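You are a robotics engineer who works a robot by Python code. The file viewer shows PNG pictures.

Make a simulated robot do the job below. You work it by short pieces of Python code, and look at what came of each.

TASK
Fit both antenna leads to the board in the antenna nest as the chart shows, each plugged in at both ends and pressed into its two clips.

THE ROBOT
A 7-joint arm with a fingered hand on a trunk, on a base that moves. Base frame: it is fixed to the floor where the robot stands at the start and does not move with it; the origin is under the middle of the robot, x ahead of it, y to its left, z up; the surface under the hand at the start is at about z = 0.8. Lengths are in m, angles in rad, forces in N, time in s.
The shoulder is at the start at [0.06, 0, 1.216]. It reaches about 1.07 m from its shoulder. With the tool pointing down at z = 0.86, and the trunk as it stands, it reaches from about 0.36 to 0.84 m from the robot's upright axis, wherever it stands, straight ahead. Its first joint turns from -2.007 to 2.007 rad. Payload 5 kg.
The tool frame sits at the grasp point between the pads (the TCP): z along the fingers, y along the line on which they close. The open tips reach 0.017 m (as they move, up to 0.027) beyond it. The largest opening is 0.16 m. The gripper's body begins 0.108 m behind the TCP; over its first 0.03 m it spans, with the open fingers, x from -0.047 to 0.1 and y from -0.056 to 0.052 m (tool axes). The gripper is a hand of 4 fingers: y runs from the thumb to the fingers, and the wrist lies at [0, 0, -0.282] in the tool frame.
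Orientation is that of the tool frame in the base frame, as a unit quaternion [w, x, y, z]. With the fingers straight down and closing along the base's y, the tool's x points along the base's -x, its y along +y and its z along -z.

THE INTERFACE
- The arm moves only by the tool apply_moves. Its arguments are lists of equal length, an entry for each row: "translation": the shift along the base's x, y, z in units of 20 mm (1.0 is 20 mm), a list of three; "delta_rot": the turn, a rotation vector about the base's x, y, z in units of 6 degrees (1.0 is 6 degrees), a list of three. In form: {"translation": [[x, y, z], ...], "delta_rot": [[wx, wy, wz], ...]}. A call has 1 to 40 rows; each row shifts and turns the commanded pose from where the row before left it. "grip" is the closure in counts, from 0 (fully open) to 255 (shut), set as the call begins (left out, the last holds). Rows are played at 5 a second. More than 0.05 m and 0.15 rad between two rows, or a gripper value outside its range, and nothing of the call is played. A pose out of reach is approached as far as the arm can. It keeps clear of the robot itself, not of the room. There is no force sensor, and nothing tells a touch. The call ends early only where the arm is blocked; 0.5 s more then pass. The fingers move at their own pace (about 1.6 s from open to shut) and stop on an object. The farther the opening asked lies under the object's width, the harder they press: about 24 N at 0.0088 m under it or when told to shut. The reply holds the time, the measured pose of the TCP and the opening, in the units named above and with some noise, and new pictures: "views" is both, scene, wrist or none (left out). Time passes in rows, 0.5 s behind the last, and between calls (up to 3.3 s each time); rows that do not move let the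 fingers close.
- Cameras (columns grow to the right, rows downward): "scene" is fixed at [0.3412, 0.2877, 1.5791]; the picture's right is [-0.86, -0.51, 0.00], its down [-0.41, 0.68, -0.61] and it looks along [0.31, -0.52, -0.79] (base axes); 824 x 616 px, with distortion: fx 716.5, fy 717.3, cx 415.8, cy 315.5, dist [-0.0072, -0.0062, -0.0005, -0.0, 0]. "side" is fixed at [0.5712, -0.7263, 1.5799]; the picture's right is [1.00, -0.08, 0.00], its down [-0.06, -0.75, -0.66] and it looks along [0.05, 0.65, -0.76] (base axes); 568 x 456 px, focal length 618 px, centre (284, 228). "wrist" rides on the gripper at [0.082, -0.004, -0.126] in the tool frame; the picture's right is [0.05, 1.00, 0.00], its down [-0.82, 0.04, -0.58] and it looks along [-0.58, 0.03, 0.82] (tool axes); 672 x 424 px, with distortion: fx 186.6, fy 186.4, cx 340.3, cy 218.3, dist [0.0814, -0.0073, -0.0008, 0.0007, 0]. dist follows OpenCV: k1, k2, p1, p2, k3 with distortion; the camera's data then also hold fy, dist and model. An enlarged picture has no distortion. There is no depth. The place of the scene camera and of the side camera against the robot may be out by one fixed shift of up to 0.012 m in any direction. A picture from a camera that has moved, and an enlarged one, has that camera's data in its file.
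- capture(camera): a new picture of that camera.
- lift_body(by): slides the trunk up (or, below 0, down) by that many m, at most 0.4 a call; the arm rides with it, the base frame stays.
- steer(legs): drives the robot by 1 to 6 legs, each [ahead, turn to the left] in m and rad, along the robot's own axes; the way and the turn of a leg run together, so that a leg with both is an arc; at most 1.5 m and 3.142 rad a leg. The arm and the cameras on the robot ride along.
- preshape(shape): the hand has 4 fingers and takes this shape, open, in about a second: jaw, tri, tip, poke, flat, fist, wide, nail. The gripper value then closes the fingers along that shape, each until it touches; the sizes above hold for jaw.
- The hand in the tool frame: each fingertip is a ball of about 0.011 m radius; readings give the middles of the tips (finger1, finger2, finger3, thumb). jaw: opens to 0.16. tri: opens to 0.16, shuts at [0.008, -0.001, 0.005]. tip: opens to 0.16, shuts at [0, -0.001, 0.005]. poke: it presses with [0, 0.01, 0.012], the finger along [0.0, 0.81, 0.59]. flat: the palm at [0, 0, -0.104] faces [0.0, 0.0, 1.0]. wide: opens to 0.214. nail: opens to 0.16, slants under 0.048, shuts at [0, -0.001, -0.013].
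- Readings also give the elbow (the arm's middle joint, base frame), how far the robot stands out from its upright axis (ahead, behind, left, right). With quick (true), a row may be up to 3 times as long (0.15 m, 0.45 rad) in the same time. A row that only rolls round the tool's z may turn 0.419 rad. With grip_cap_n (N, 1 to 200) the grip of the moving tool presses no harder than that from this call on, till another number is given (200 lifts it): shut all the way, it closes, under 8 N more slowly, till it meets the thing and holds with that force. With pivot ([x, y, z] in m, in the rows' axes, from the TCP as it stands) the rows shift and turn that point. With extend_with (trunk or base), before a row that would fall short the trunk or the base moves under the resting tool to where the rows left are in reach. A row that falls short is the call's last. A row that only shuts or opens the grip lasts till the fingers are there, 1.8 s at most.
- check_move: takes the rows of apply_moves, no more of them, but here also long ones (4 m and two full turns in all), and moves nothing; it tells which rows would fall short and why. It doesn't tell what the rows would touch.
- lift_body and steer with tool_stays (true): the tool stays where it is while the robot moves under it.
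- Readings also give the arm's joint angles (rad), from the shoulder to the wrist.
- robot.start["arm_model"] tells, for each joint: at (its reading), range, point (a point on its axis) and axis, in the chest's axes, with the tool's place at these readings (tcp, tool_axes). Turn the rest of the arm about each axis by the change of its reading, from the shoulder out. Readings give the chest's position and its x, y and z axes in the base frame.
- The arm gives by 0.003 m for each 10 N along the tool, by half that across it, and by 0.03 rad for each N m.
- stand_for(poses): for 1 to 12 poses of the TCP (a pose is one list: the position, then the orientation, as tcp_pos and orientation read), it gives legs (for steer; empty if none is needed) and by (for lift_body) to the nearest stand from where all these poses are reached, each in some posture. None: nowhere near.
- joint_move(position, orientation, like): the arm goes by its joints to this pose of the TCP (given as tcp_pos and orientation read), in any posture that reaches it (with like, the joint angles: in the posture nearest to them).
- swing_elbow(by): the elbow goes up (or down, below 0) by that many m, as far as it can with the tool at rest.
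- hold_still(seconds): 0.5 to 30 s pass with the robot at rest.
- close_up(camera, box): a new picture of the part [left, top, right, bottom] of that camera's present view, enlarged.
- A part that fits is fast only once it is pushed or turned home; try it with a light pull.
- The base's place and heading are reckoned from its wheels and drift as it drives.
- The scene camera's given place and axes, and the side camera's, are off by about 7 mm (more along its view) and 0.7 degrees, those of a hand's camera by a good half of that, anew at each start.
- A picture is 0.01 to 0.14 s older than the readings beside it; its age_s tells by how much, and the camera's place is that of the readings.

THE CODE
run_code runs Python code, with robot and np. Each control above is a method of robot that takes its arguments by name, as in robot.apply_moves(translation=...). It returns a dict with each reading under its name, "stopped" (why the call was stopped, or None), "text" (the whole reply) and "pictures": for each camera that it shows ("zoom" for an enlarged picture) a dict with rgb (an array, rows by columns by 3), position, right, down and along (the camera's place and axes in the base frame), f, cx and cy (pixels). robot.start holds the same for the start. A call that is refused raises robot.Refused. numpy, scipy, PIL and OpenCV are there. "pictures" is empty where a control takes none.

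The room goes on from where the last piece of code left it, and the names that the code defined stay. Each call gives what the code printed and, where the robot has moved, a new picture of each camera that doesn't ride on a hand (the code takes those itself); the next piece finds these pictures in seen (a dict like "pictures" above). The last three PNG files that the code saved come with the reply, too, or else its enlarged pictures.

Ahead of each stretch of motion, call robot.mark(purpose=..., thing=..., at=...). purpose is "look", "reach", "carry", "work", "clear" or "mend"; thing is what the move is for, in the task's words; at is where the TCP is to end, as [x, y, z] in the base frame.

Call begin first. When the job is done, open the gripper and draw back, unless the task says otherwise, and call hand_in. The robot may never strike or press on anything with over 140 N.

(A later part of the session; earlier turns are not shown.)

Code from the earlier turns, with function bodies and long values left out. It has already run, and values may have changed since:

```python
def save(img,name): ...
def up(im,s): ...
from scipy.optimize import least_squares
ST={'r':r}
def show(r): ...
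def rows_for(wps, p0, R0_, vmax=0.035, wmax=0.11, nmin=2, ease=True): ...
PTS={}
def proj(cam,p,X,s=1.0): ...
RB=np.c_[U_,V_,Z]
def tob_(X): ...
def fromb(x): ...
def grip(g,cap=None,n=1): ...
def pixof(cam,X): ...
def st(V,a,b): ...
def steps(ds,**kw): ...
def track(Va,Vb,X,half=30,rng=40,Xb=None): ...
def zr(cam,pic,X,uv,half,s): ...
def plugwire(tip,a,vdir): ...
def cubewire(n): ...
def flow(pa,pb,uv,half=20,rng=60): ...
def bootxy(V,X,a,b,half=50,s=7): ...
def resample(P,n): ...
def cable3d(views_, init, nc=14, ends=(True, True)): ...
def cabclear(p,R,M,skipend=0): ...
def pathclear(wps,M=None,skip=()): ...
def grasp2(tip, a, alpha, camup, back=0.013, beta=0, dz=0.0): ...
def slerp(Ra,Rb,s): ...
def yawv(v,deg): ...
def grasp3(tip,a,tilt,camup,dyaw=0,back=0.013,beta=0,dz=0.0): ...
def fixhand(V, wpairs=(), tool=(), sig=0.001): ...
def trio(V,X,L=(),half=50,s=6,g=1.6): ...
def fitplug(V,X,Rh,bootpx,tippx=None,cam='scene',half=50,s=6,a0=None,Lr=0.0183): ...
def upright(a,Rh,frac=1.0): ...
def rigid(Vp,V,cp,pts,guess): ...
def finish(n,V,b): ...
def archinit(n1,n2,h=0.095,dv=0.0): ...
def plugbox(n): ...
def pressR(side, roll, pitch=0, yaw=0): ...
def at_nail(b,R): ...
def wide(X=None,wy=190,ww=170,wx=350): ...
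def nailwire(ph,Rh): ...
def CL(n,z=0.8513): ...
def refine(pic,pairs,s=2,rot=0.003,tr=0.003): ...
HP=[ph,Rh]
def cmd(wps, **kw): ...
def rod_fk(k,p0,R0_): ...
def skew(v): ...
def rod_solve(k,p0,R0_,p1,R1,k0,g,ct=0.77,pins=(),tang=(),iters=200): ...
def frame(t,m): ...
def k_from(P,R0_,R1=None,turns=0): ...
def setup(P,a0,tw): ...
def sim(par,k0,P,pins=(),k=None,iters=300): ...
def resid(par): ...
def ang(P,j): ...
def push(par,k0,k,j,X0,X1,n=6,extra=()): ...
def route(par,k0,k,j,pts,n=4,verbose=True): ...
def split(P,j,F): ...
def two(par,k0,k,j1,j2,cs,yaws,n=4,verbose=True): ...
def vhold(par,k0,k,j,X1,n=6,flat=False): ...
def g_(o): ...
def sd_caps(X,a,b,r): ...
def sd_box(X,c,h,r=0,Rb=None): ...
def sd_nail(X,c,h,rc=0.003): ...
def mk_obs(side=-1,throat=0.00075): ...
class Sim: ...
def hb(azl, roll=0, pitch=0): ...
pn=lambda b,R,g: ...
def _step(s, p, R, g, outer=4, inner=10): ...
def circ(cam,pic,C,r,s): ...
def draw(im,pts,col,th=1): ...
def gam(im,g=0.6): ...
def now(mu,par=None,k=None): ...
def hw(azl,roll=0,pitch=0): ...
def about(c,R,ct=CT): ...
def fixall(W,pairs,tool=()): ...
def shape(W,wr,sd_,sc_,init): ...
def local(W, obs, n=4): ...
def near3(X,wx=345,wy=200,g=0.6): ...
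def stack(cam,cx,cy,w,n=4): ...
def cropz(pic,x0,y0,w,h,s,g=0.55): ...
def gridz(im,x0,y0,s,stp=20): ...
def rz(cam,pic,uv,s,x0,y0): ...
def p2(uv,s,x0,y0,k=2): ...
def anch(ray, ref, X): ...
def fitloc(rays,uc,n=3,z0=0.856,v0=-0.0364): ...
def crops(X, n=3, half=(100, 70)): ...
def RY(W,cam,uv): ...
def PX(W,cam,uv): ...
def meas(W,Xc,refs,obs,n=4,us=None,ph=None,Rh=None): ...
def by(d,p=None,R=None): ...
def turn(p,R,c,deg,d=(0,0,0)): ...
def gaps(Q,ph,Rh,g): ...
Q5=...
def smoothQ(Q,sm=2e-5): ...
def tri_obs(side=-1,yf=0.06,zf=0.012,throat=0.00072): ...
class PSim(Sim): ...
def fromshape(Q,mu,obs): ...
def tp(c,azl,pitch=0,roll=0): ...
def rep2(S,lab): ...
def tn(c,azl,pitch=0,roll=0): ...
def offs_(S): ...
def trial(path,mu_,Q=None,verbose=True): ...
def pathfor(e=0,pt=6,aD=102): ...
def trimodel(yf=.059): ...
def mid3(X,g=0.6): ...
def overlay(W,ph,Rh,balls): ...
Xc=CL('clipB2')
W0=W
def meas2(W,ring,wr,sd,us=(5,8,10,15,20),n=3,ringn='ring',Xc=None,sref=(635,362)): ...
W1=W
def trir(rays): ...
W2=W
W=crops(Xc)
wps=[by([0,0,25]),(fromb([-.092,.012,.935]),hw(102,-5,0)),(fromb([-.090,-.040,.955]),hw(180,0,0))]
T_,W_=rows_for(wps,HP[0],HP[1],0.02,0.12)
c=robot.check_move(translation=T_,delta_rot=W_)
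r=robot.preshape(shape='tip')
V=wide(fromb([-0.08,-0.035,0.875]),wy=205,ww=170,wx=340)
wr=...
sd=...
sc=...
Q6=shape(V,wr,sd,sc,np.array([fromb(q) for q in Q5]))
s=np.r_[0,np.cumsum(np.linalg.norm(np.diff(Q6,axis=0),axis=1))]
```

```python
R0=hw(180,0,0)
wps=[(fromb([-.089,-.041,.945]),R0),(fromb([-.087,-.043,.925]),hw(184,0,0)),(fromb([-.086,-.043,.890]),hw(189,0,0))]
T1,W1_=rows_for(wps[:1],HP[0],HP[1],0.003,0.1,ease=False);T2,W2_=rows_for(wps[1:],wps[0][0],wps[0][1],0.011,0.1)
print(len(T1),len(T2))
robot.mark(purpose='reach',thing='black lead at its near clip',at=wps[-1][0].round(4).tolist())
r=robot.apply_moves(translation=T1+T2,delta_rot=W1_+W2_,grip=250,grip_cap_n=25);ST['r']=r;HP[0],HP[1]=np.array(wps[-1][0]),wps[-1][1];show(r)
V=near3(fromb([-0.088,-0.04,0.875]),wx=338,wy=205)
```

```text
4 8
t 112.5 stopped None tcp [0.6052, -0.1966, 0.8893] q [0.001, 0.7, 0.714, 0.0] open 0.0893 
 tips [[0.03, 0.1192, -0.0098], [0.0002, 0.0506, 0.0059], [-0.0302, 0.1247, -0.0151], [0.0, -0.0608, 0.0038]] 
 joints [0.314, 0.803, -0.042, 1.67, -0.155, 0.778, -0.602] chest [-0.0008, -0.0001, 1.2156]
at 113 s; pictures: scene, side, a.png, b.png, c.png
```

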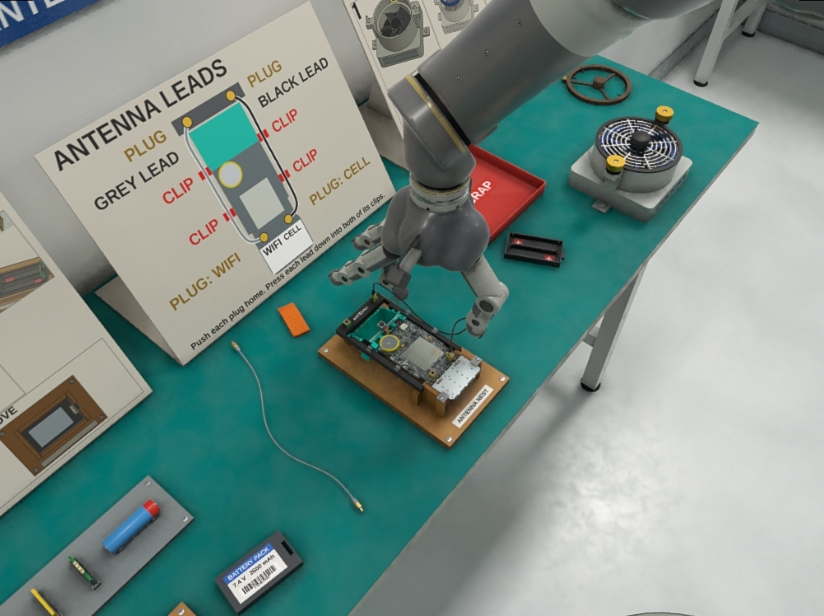

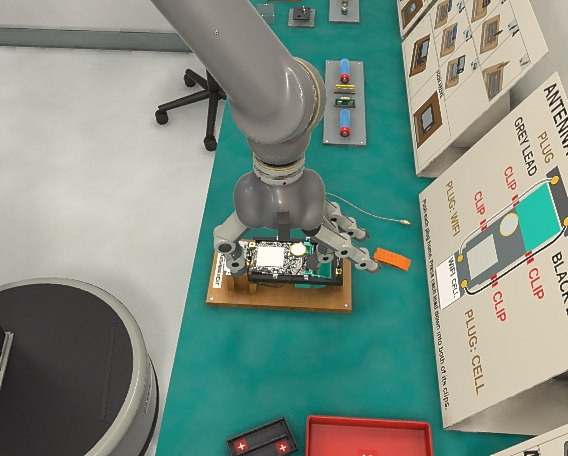

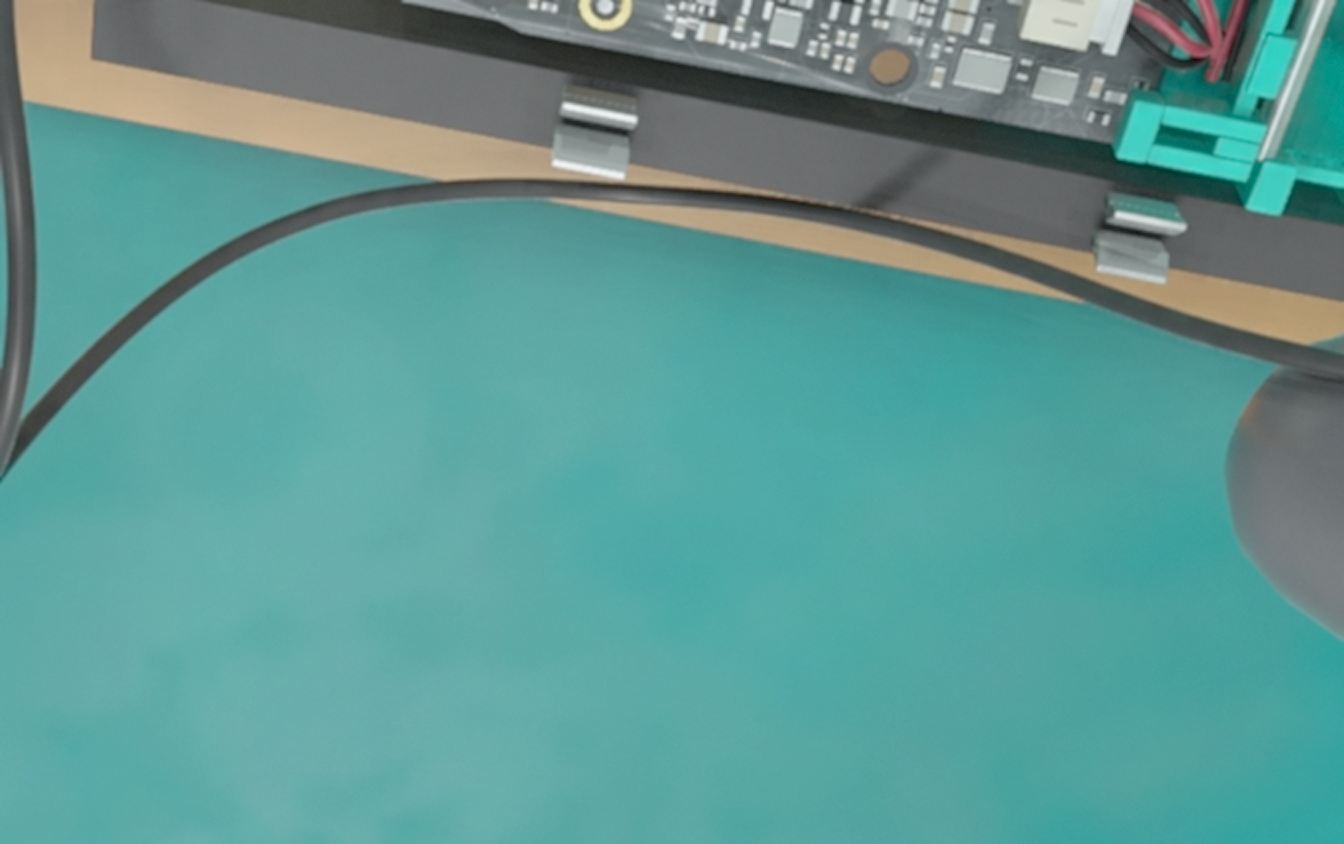

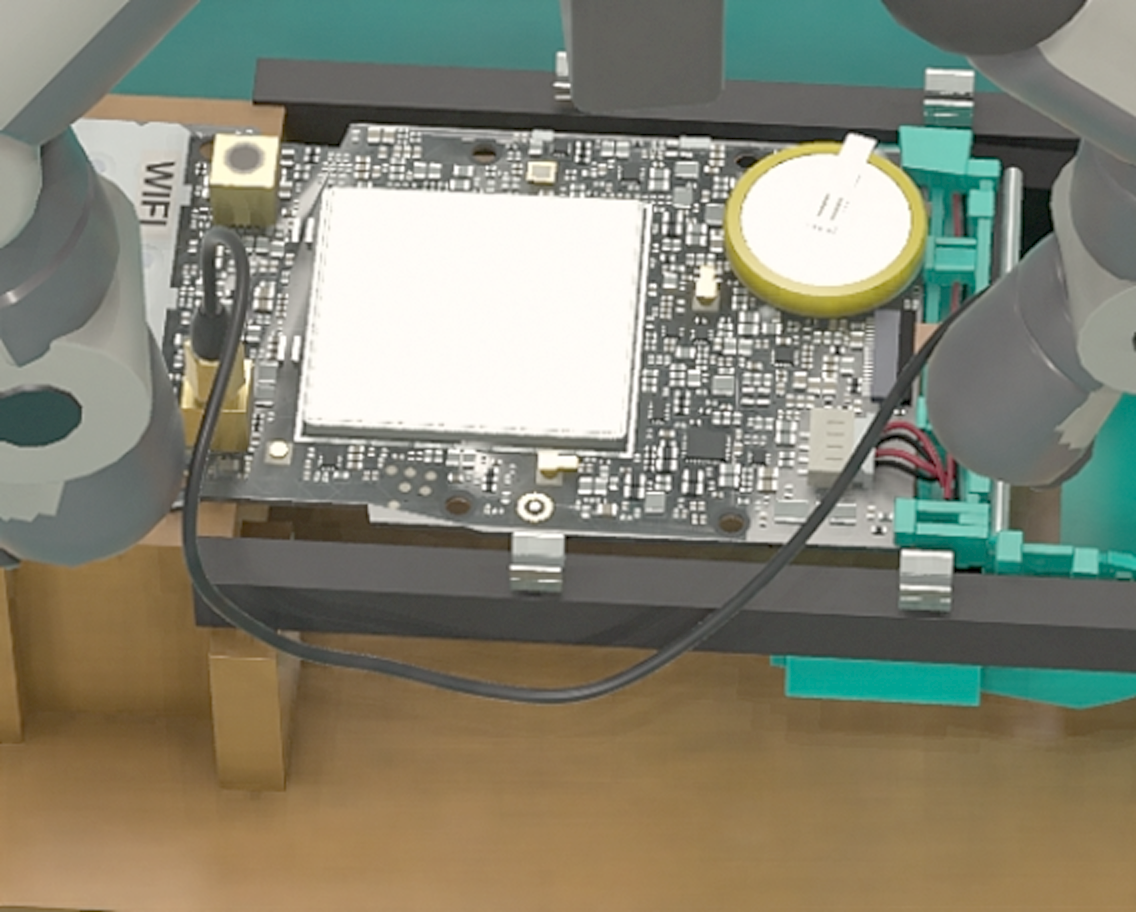

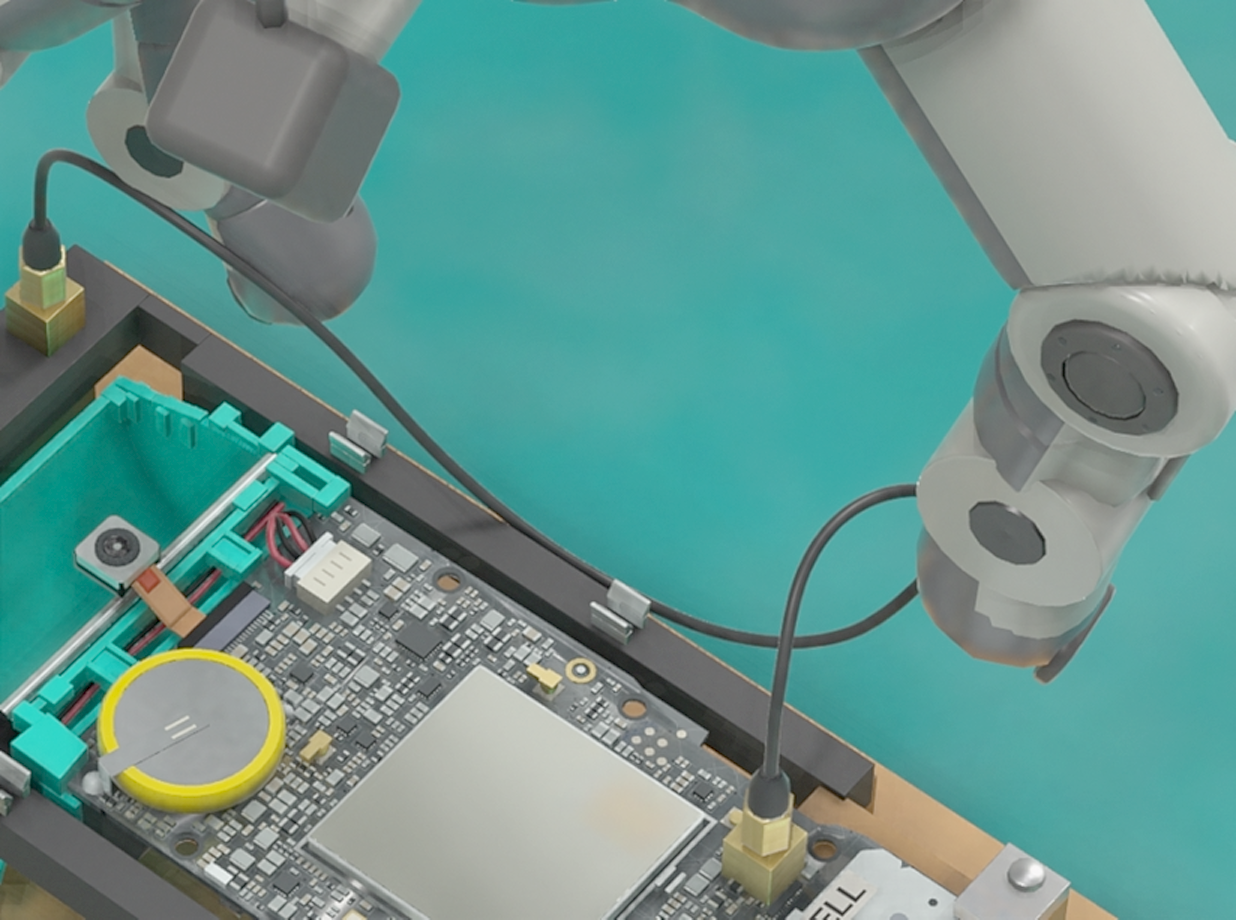

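```python
r=robot.capture(camera='wrist');print(r['text'][:600])
V=wide(fromb([-0.075,-0.035,0.875]),wy=200,ww=260,wx=340)
```

```text
taken
at 113 s; pictures: a.png, b.png, c.png
```

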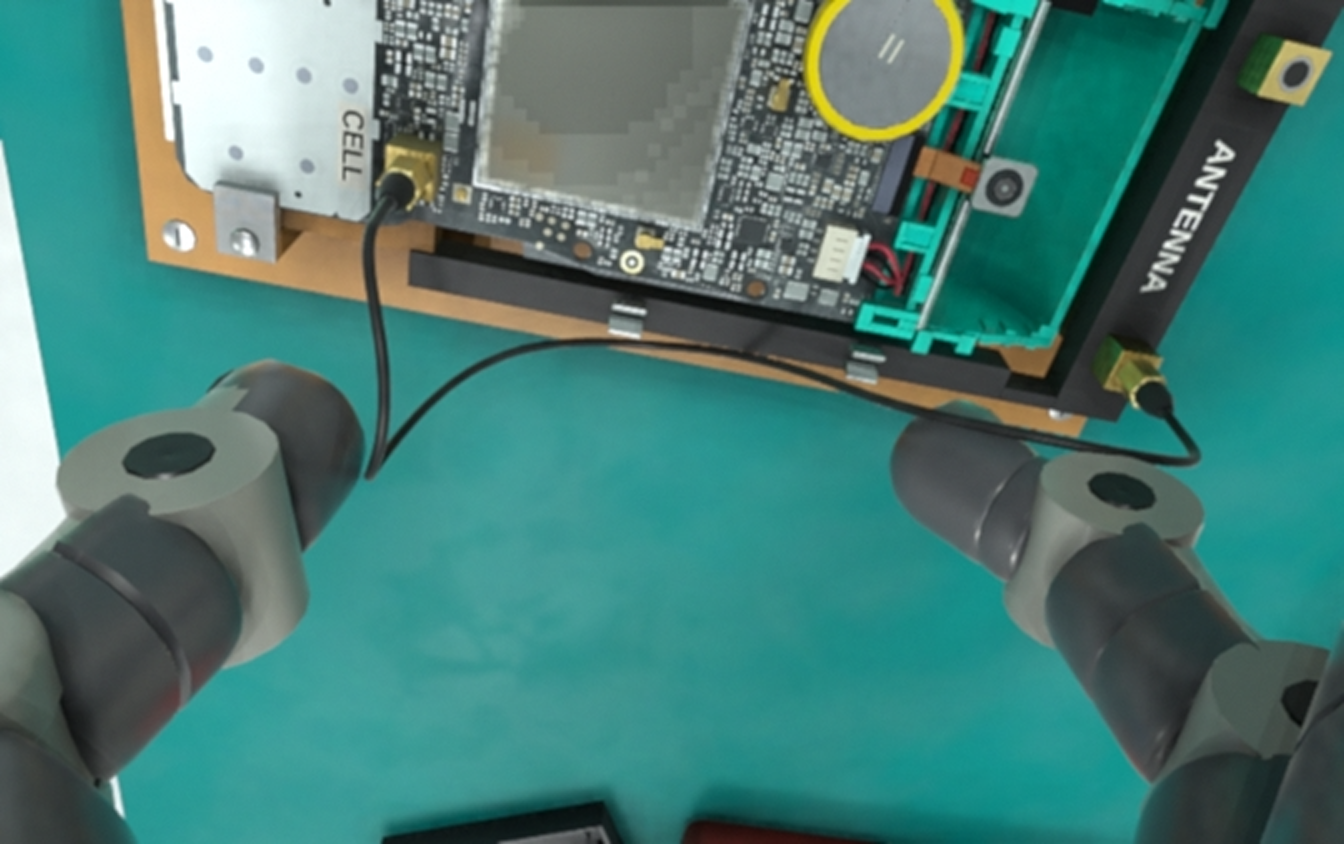

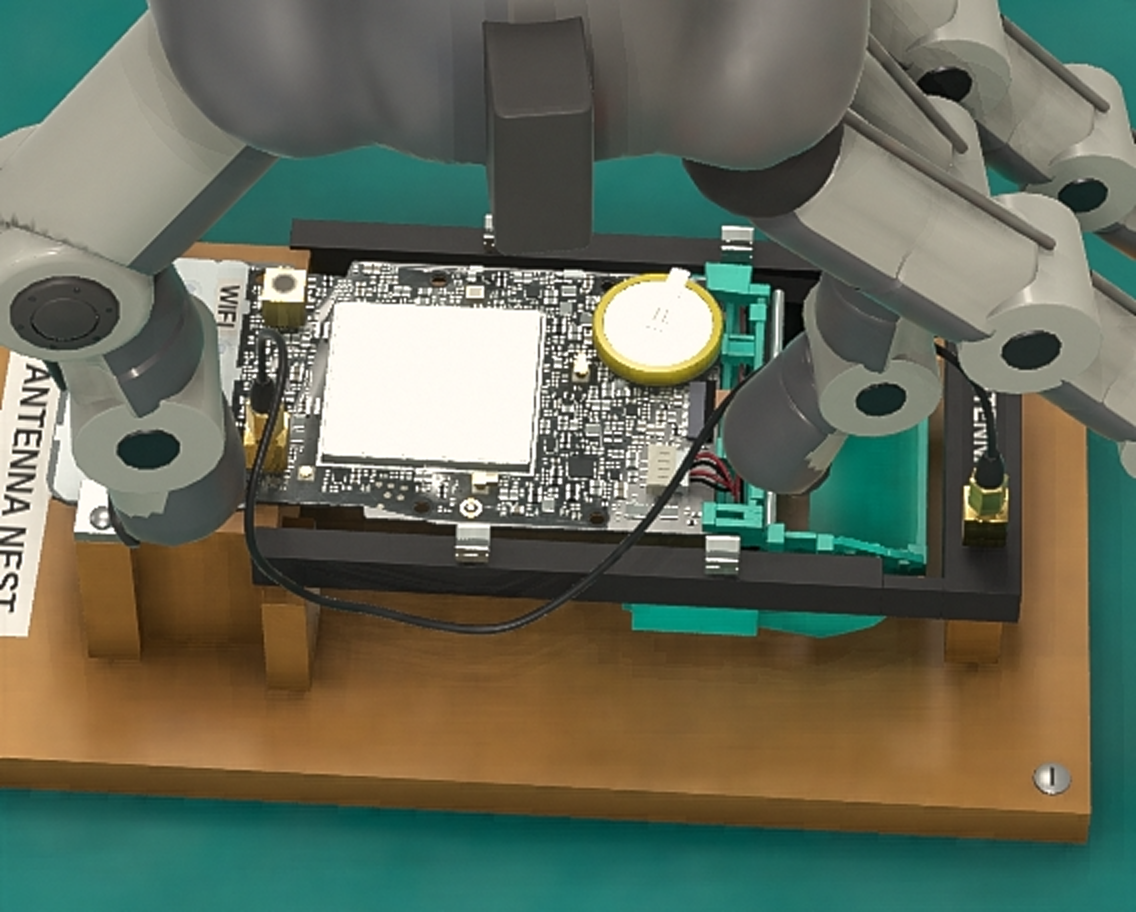

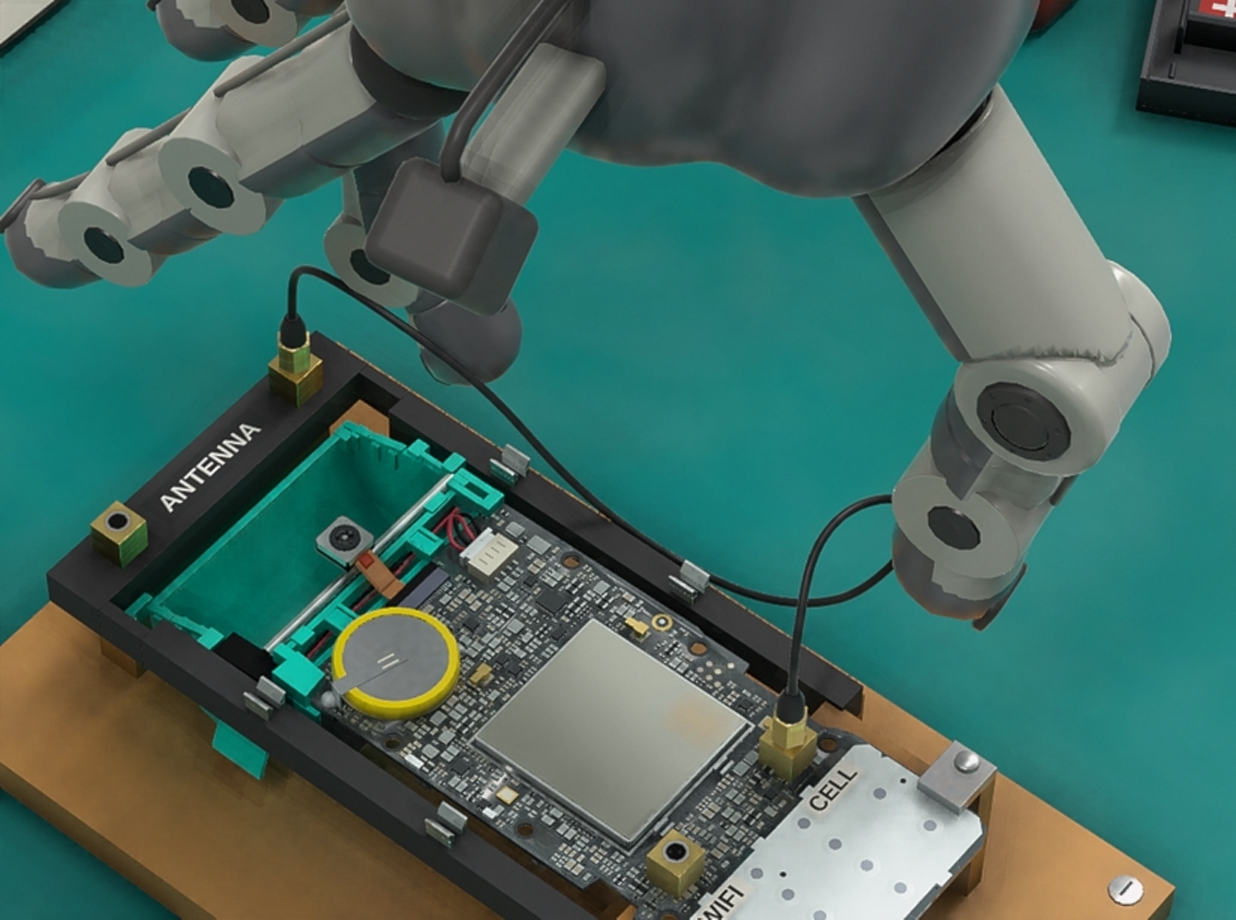

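```python
tg=(fromb([-.086,-.043,.940]),hw(189,0,0))
robot.mark(purpose='mend',thing='black lead at its near clip',at=tg[0].round(4).tolist())
r=cmd([tg],vmax=0.015,grip=100,grip_cap_n=200)
r=grip(250)
V=wide(fromb([-0.075,-0.035,0.875]),wy=165,ww=170,wx=345)
```

```text
t 114.4 stopped None tcp [0.6065, -0.1974, 0.9412] q [0.001, 0.7, 0.714, -0.001] open 0.0956 
 tips [[0.03, 0.1192, -0.0098], [0.0005, 0.0585, 0.0059], [-0.0302, 0.1247, -0.0151], [0.0, -0.0608, 0.0038]] 
 joints [0.311, 0.714, -0.047, 1.676, -0.185, 0.878, -0.628] chest [-0.0009, 0.0, 1.2156]
t 118.5 stopped None tcp [0.6065, -0.1973, 0.9407] q [0.001, 0.701, 0.713, 0.0] open 0.0038 
 tips [[0.03, 0.1208, -0.0116], [0.0003, 0.0079, 0.0055], [-0.03, 0.1221, -0.0141], [-0.0005, -0.0142, 0.0027]] 
 joints [0.311, 0.714, -0.047, 1.674, -0.185, 0.878, -0.628] chest [-0.0008, 0.0, 1.2156]
at 118 s; pictures: scene, side, a.png, b.png, c.png
```

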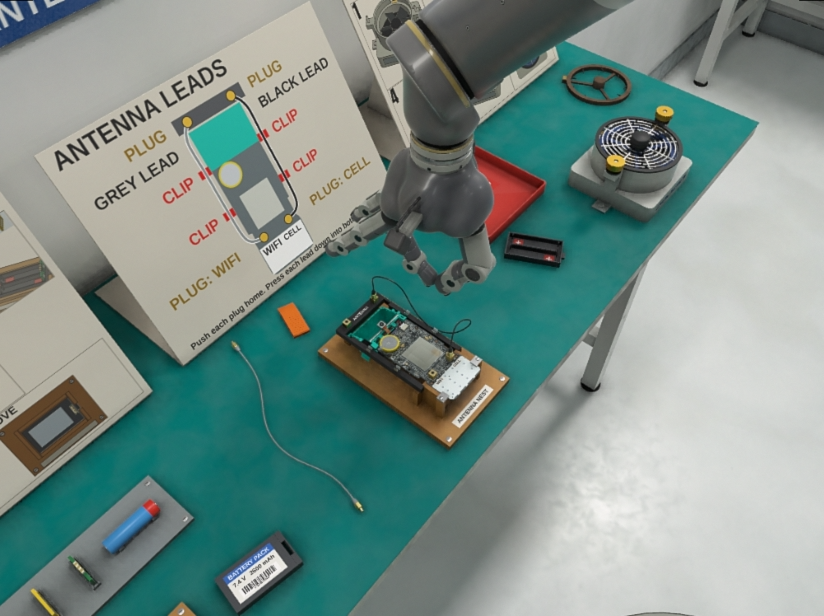

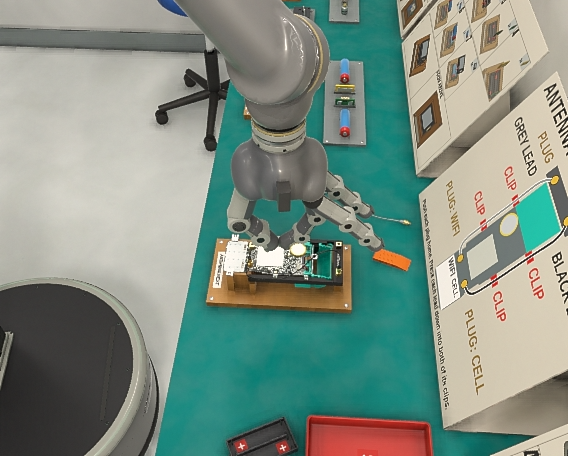

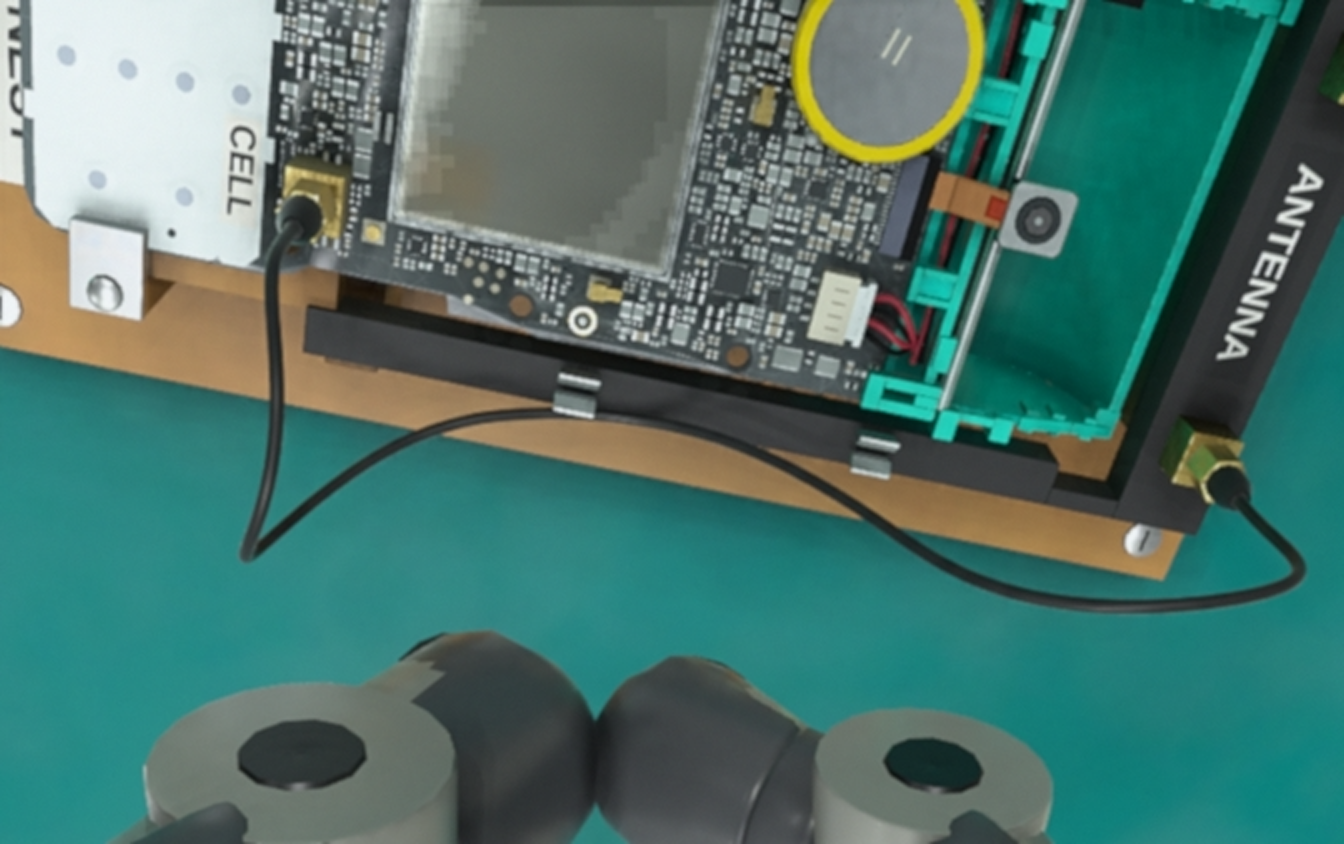

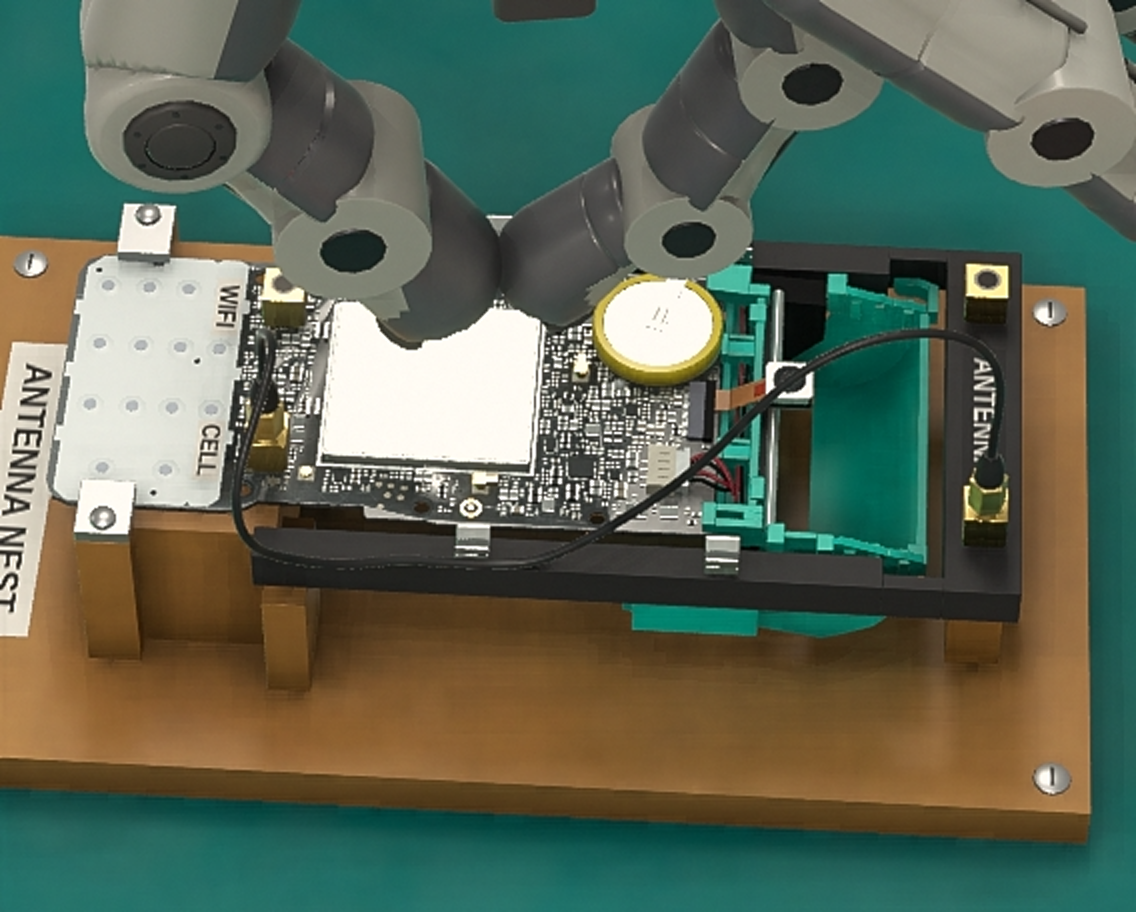

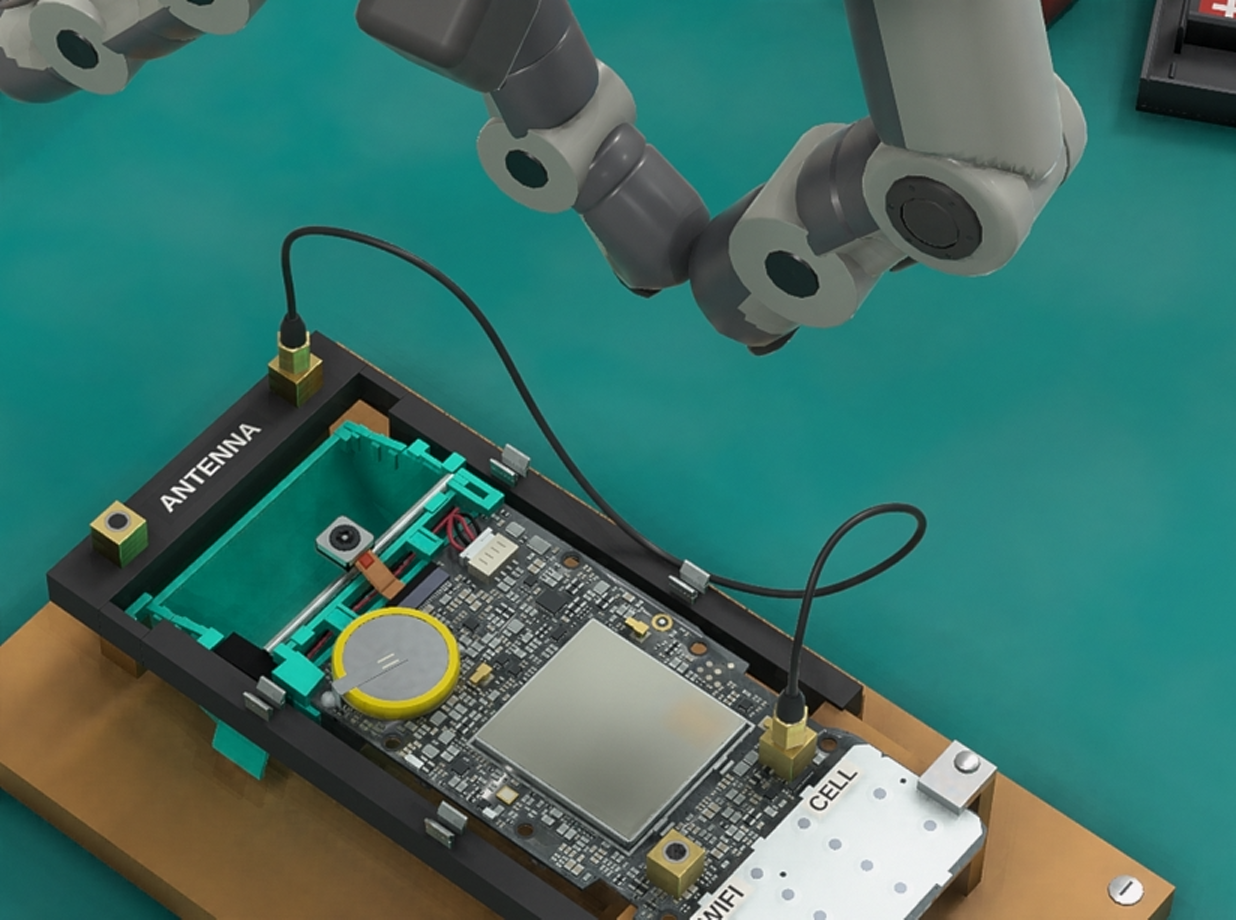

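```python
Wl=W
states={'lift':(Wl,(441,355),(955,276),(627,575),(636,421)),'W0':(W0,(450,327),(910,181),(575,470),(642,497)),'W1':(W1,(403,358),(855,184),(510,470),(649,514)),'W2':(W2,(437,352),(880,174),(543,460),(650,514))}
def rayset(Wx,ring,top,left,nail):
    Wx.pop('fix',None);rr=RY(Wx,'wrist',ring)
    return anch(RY(Wx,'wrist',top),rr,PTS['ring']),anch(RY(Wx,'wrist',left),rr,PTS['ring']),anch(RY(Wx,'side',nail),RY(Wx,'side',(635,362)),Xc)
B0=fromb([-.0922,-.036,.867]);r0=rayset(*states['lift'])
near=lambda ray,X:ray[0]+ray[1]*((X-ray[0])@ray[1])
F=[near(r0[0],B0+RB@[.009,-.002,.003]),near(r0[1],B0+RB@[0,.01,0]),near(r0[2],B0+RB@[0,-.008,-.008])]
for k_,s_ in states.items():
    rs_=rayset(*s_)
    def f(d): return np.r_[np.cross(F[0]+d-rs_[0][0],rs_[0][1]),0.5*np.cross(F[1]+d-rs_[1][0],rs_[1][1]),np.cross(F[2]+d-rs_[2][0],rs_[2][1])]*1000
    s=least_squares(f,np.zeros(3),x_scale=.001);print(k_,(RB.T@s.x*1000).round(2),np.abs(s.fun).max().round(2))
print('nail edge (lifted)',(tob_(F[2])*1000).round(1))
meas2(Wl,(441,355),[(835,300),(834,200),(848,100),(872,0)],[(840,350),(900,340),(1000,335),(1100,337),(1220,345)])
ph,Rh=fixall(Wl,[(PTS['ring'],PX(Wl,'wrist',(441,355))),(CL('clipB2')+RB@[.003,.00235,0],PX(Wl,'wrist',(685,306))),(CL('clipB2')+RB@[-.003,.00235,0],PX(Wl,'wrist',(648,444)))])
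print((tob_(ph+Rh@np.array([0,.0585,.006]))*1000).round(2))
```

```text
lift [0. 0. 0.] 0.0
W0 [ 0.19  0.01 -4.91] 0.14
W1 [ 0.5   0.1  -6.15] 0.27
W2 [ 0.47  0.32 -6.42] 0.27
nail edge (lifted) [-91.5 -44.3 858.7]
rms 0.24
5 dv -1.71 z 854.00
8 dv -0.87 z 853.95
10 dv -0.44 z 853.95
15 dv 0.14 z 854.07
20 dv 0.04 z 854.34
[np.float64(1.9), np.float64(6.1), np.float64(10.2), np.float64(14.2), np.float64(7.8), np.float64(10.1), np.float64(13.9), np.float64(17.8), np.float64(22.5)]
hand fix mm [-1.25  2.71 -0.71] [ 0.1  0.6  0.1 -0.5 -0.2 -0.1]
hand - HP (board mm) [ -8.08  65.31 -81.52]
[-92.64 -36.03 865.74]
at 118 s; pictures: none, as the robot has not moved
```

```python
Xo=fromb([.088,.036,.803])
OS=stack('side',*pixof('side',Xo),90,4);OC=stack('scene',*pixof('scene',Xo),130,4)
save(up(OS['rgb'],2),'a');save(up(OC['rgb'],1.5),'b')
p=robot.capture(camera='wrist')['pictures']['wrist'];save(up(p['rgb'],2),'c')
```

```text
at 118 s; pictures: a.png, b.png, c.png
```

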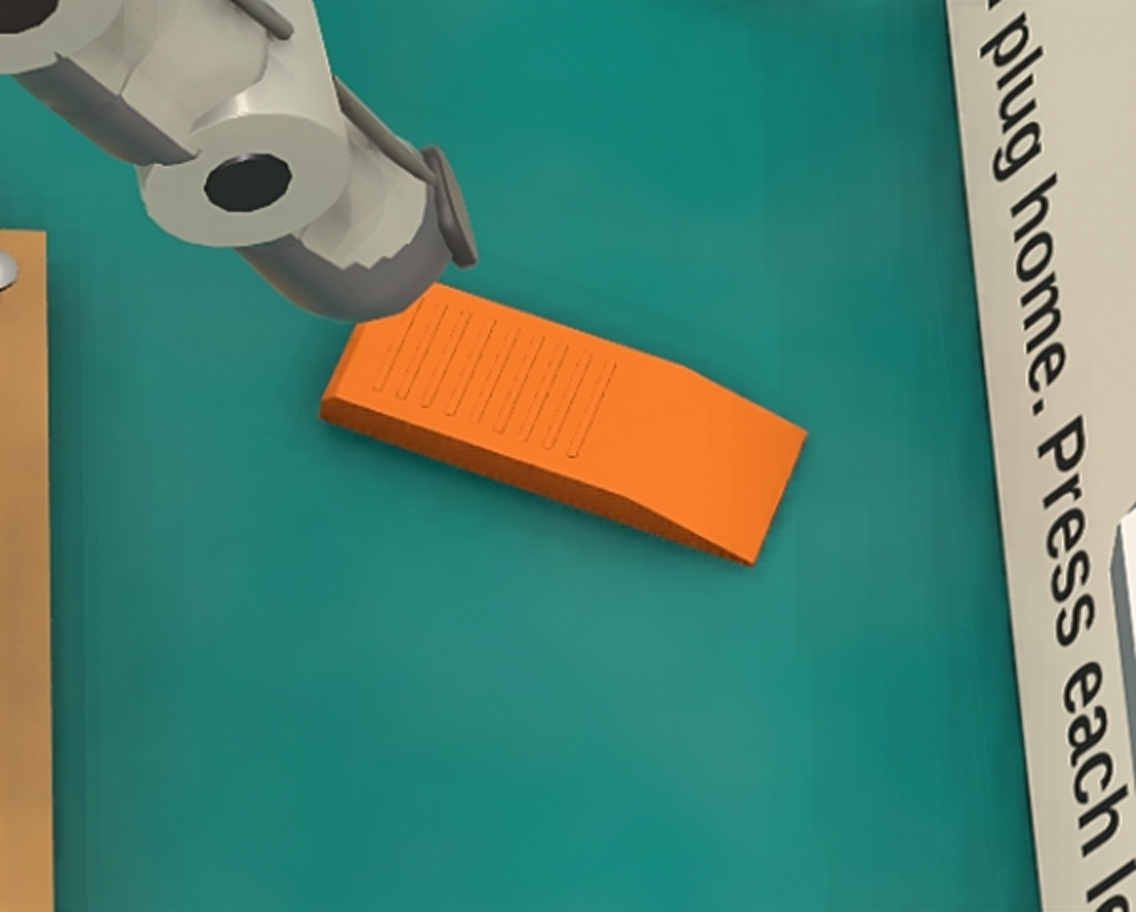

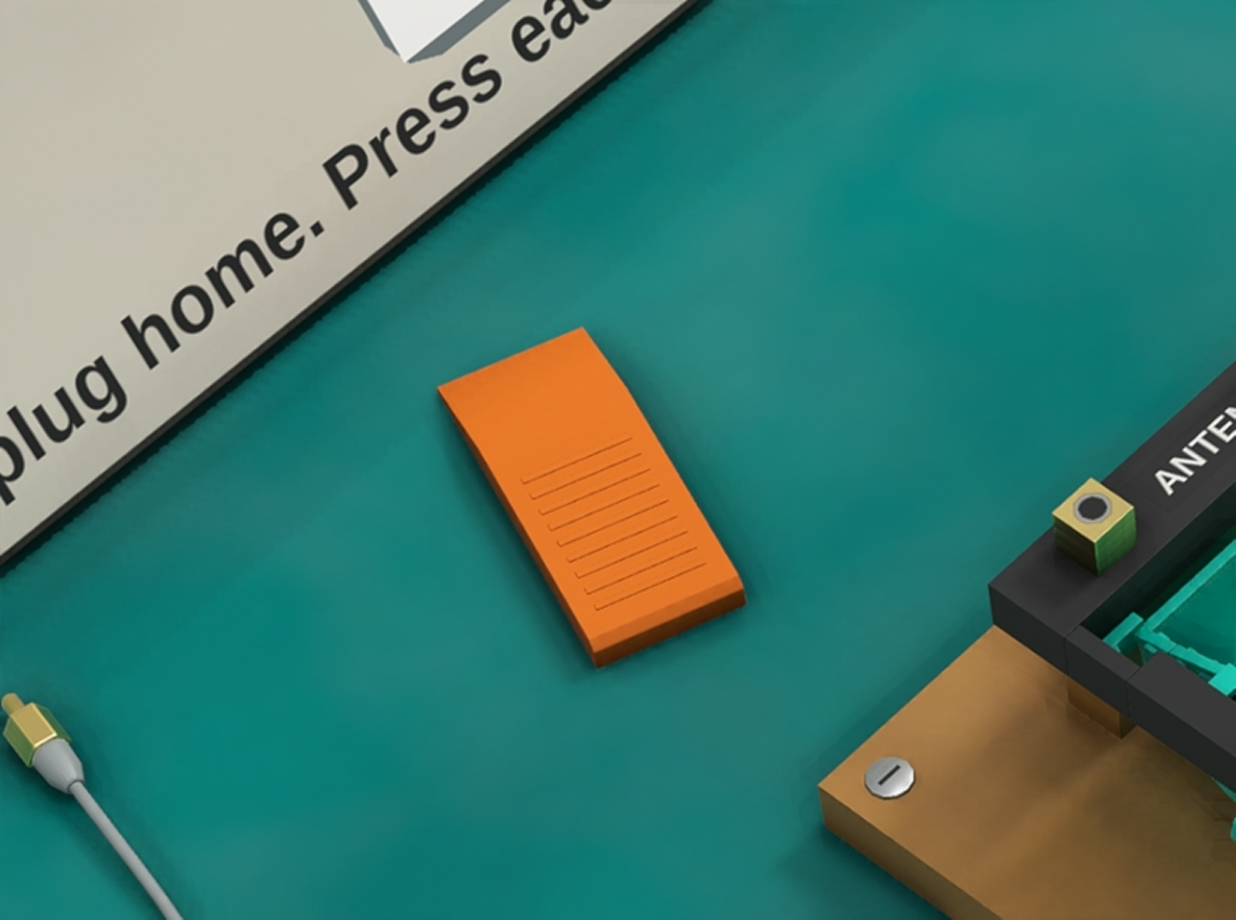

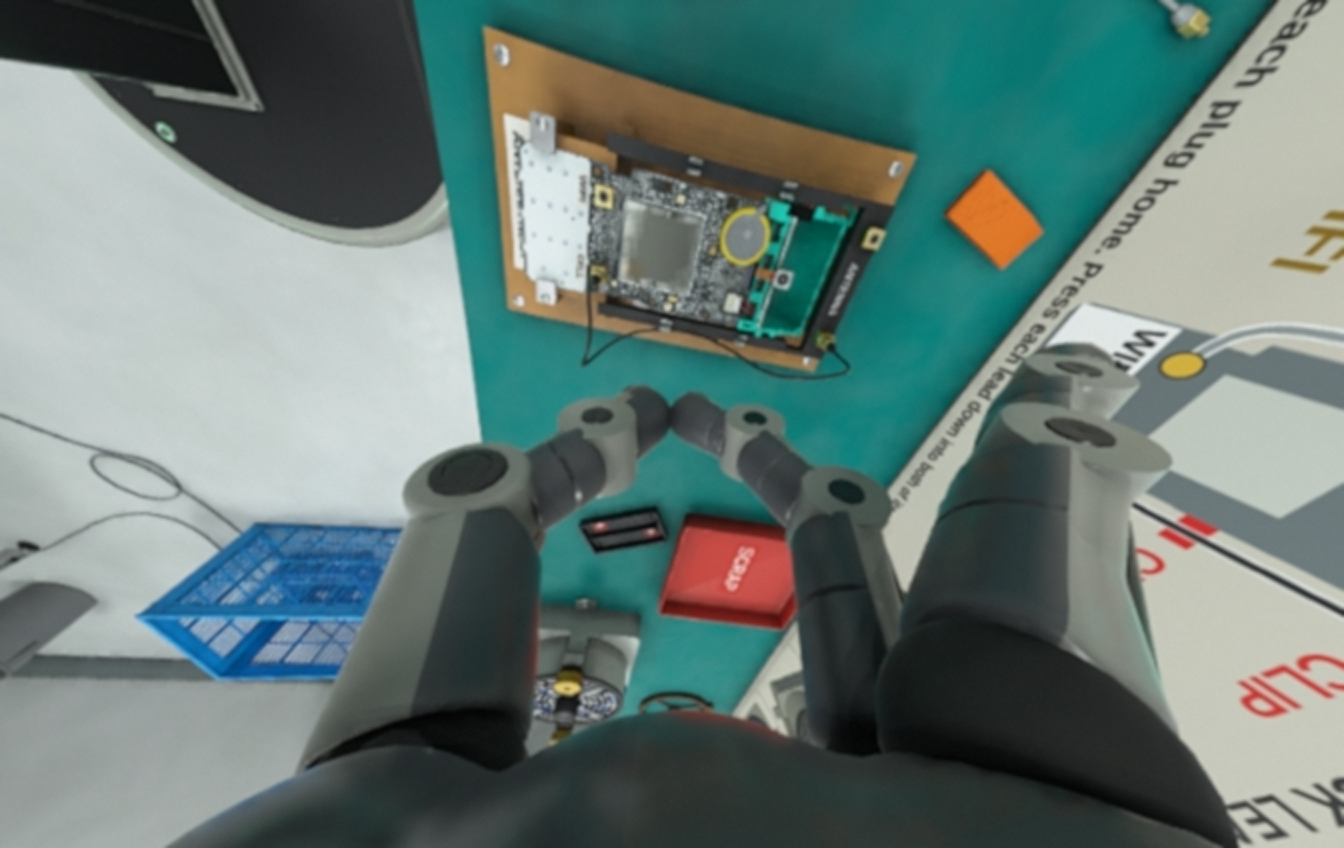

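```python
ph,Rh=fixall(V,[(CL('clipB2'),(577,403)),(CL('clipB1'),(876,464)),(PTS['scrBfar'],(1141,539)),(PTS['ring'],(583,321)),(PTS['cam'],(1039,218))])
wr=[[(295,225),(275,270),(273,330),(277,400),(270,470),(255,535),(247,556),(290,520),(350,470),(420,434),(490,416),(550,413),(600,415),(660,423),(720,440),(780,464),(840,497),(900,538),(960,573),(1030,596),(1100,605),(1180,605),(1250,598),(1295,585),(1298,560),(1270,530),(1240,500)]]
sd=[[(268,370),(252,430),(238,490),(240,535),(270,556),(330,565),(400,565),(470,566),(520,565),(560,551),(620,517),(680,475),(740,425),(800,375),(860,345),(930,332),(975,343),(998,380),(993,455)]]
sc=[[(792,695),(800,630),(815,570),(845,527),(880,511),(915,512),(920,535),(895,565),(850,587),(800,595),(750,591),(712,580),(665,555),(615,517),(575,470),(540,415),(510,360),(475,310),(430,268),(380,242),(325,231),(292,240),(286,275),(292,315)]]
Q7=shape(V,wr,sd,sc,np.array([fromb(q) for q in Q6]))
s=np.r_[0,np.cumsum(np.linalg.norm(np.diff(Q7,axis=0),axis=1))]
print(np.c_[s*1000,Q7*1000].round(1))
VO={'side':OS,'scene':OC}
WG={'thinP':st(VO,(808,433),(439,388)),'thinM':st(VO,(754,563),(583,327)),'thickMb':st(VO,(321,418),(746,602)),'thickMt':st(VO,(337,398),(737,573)),'bevM':st(VO,(629,498),(629,388))}
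for k_,x in WG.items(): print(k_,(tob_(x)*1000).round(1),x.round(4))
W=crops(Xc)
```

```text
hand fix mm [-2.64  2.19 -0.04] [-0.4 -2.7 -0.6 -3.3  1.4  1.5 -0.6  1.6  0.2  2.8]
hand - HP (board mm) [ 0.99  0.06 -0.19]
cable length 0.2706 rms 0.87
[[   0.  -131.3  -16.6  869.2]
 [   7.5 -131.4  -17.1  876.7]
 [  15.  -130.4  -19.1  883.8]
 [  22.5 -128.9  -22.7  890.3]
 [  29.9 -127.5  -28.2  895.1]
 [  37.4 -127.2  -35.4  896.7]
 [  44.8 -128.2  -42.7  895.1]
 [  52.3 -129.8  -49.   891.4]
 [  59.8 -131.2  -53.8  885.8]
 [  67.2 -131.3  -55.9  878.7]
 [  74.7 -129.5  -55.2  871.5]
 [  82.2 -126.4  -52.9  865.1]
 [  89.7 -122.   -49.8  859.8]
 [  97.2 -116.7  -46.7  855.5]
 [ 104.7 -110.5  -44.   852.2]
 [ 112.2 -103.8  -41.8  849.8]
 [ 119.7  -96.6  -40.4  848.1]
 [ 127.2  -89.2  -39.4  847.4]
 [ 134.7  -81.8  -38.6  848.3]
 [ 142.2  -75.   -37.5  851.3]
 [ 149.7  -69.2  -36.5  855.9]
 [ 157.2  -63.9  -35.8  861.2]
 [ 164.7  -59.   -35.5  866.9]
 [ 172.2  -54.4  -35.4  872.8]
 [ 179.8  -50.1  -35.4  879. ]
 [ 187.3  -46.   -35.2  885.3]
 [ 194.8  -41.7  -34.6  891.4]
 [ 202.3  -36.7  -33.3  896.8]
 [ 209.8  -30.8  -31.4  901.1]
 [ 217.3  -24.1  -29.2  903.7]
 [ 224.8  -17.   -27.1  904.3]
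 [ 232.2   -9.9  -25.3  902.6]
 [ 239.7   -4.2  -24.4  898. ]
 [ 247.2   -0.8  -24.5  891.3]
 [ 254.7    0.8  -25.1  884. ]
 [ 262.2    1.   -25.7  876.5]
 [ 269.7    0.1  -26.1  869.1]]
thinP [118.4  42.5 801.6] [ 0.8187 -0.1403  0.8016]
thinM [110.2  21.4 801.8] [ 0.8076 -0.1601  0.8018]
thickMb [ 57.3  41.7 801.1] [ 0.7581 -0.1327  0.8011]
thickMt [ 58.8  41.2 806.1] [ 0.7595 -0.1334  0.8061]
bevM [ 94.3  27.3 806.1] [ 0.7928 -0.1521  0.8061]
at 118 s; pictures: a.png, b.png, c.png
```

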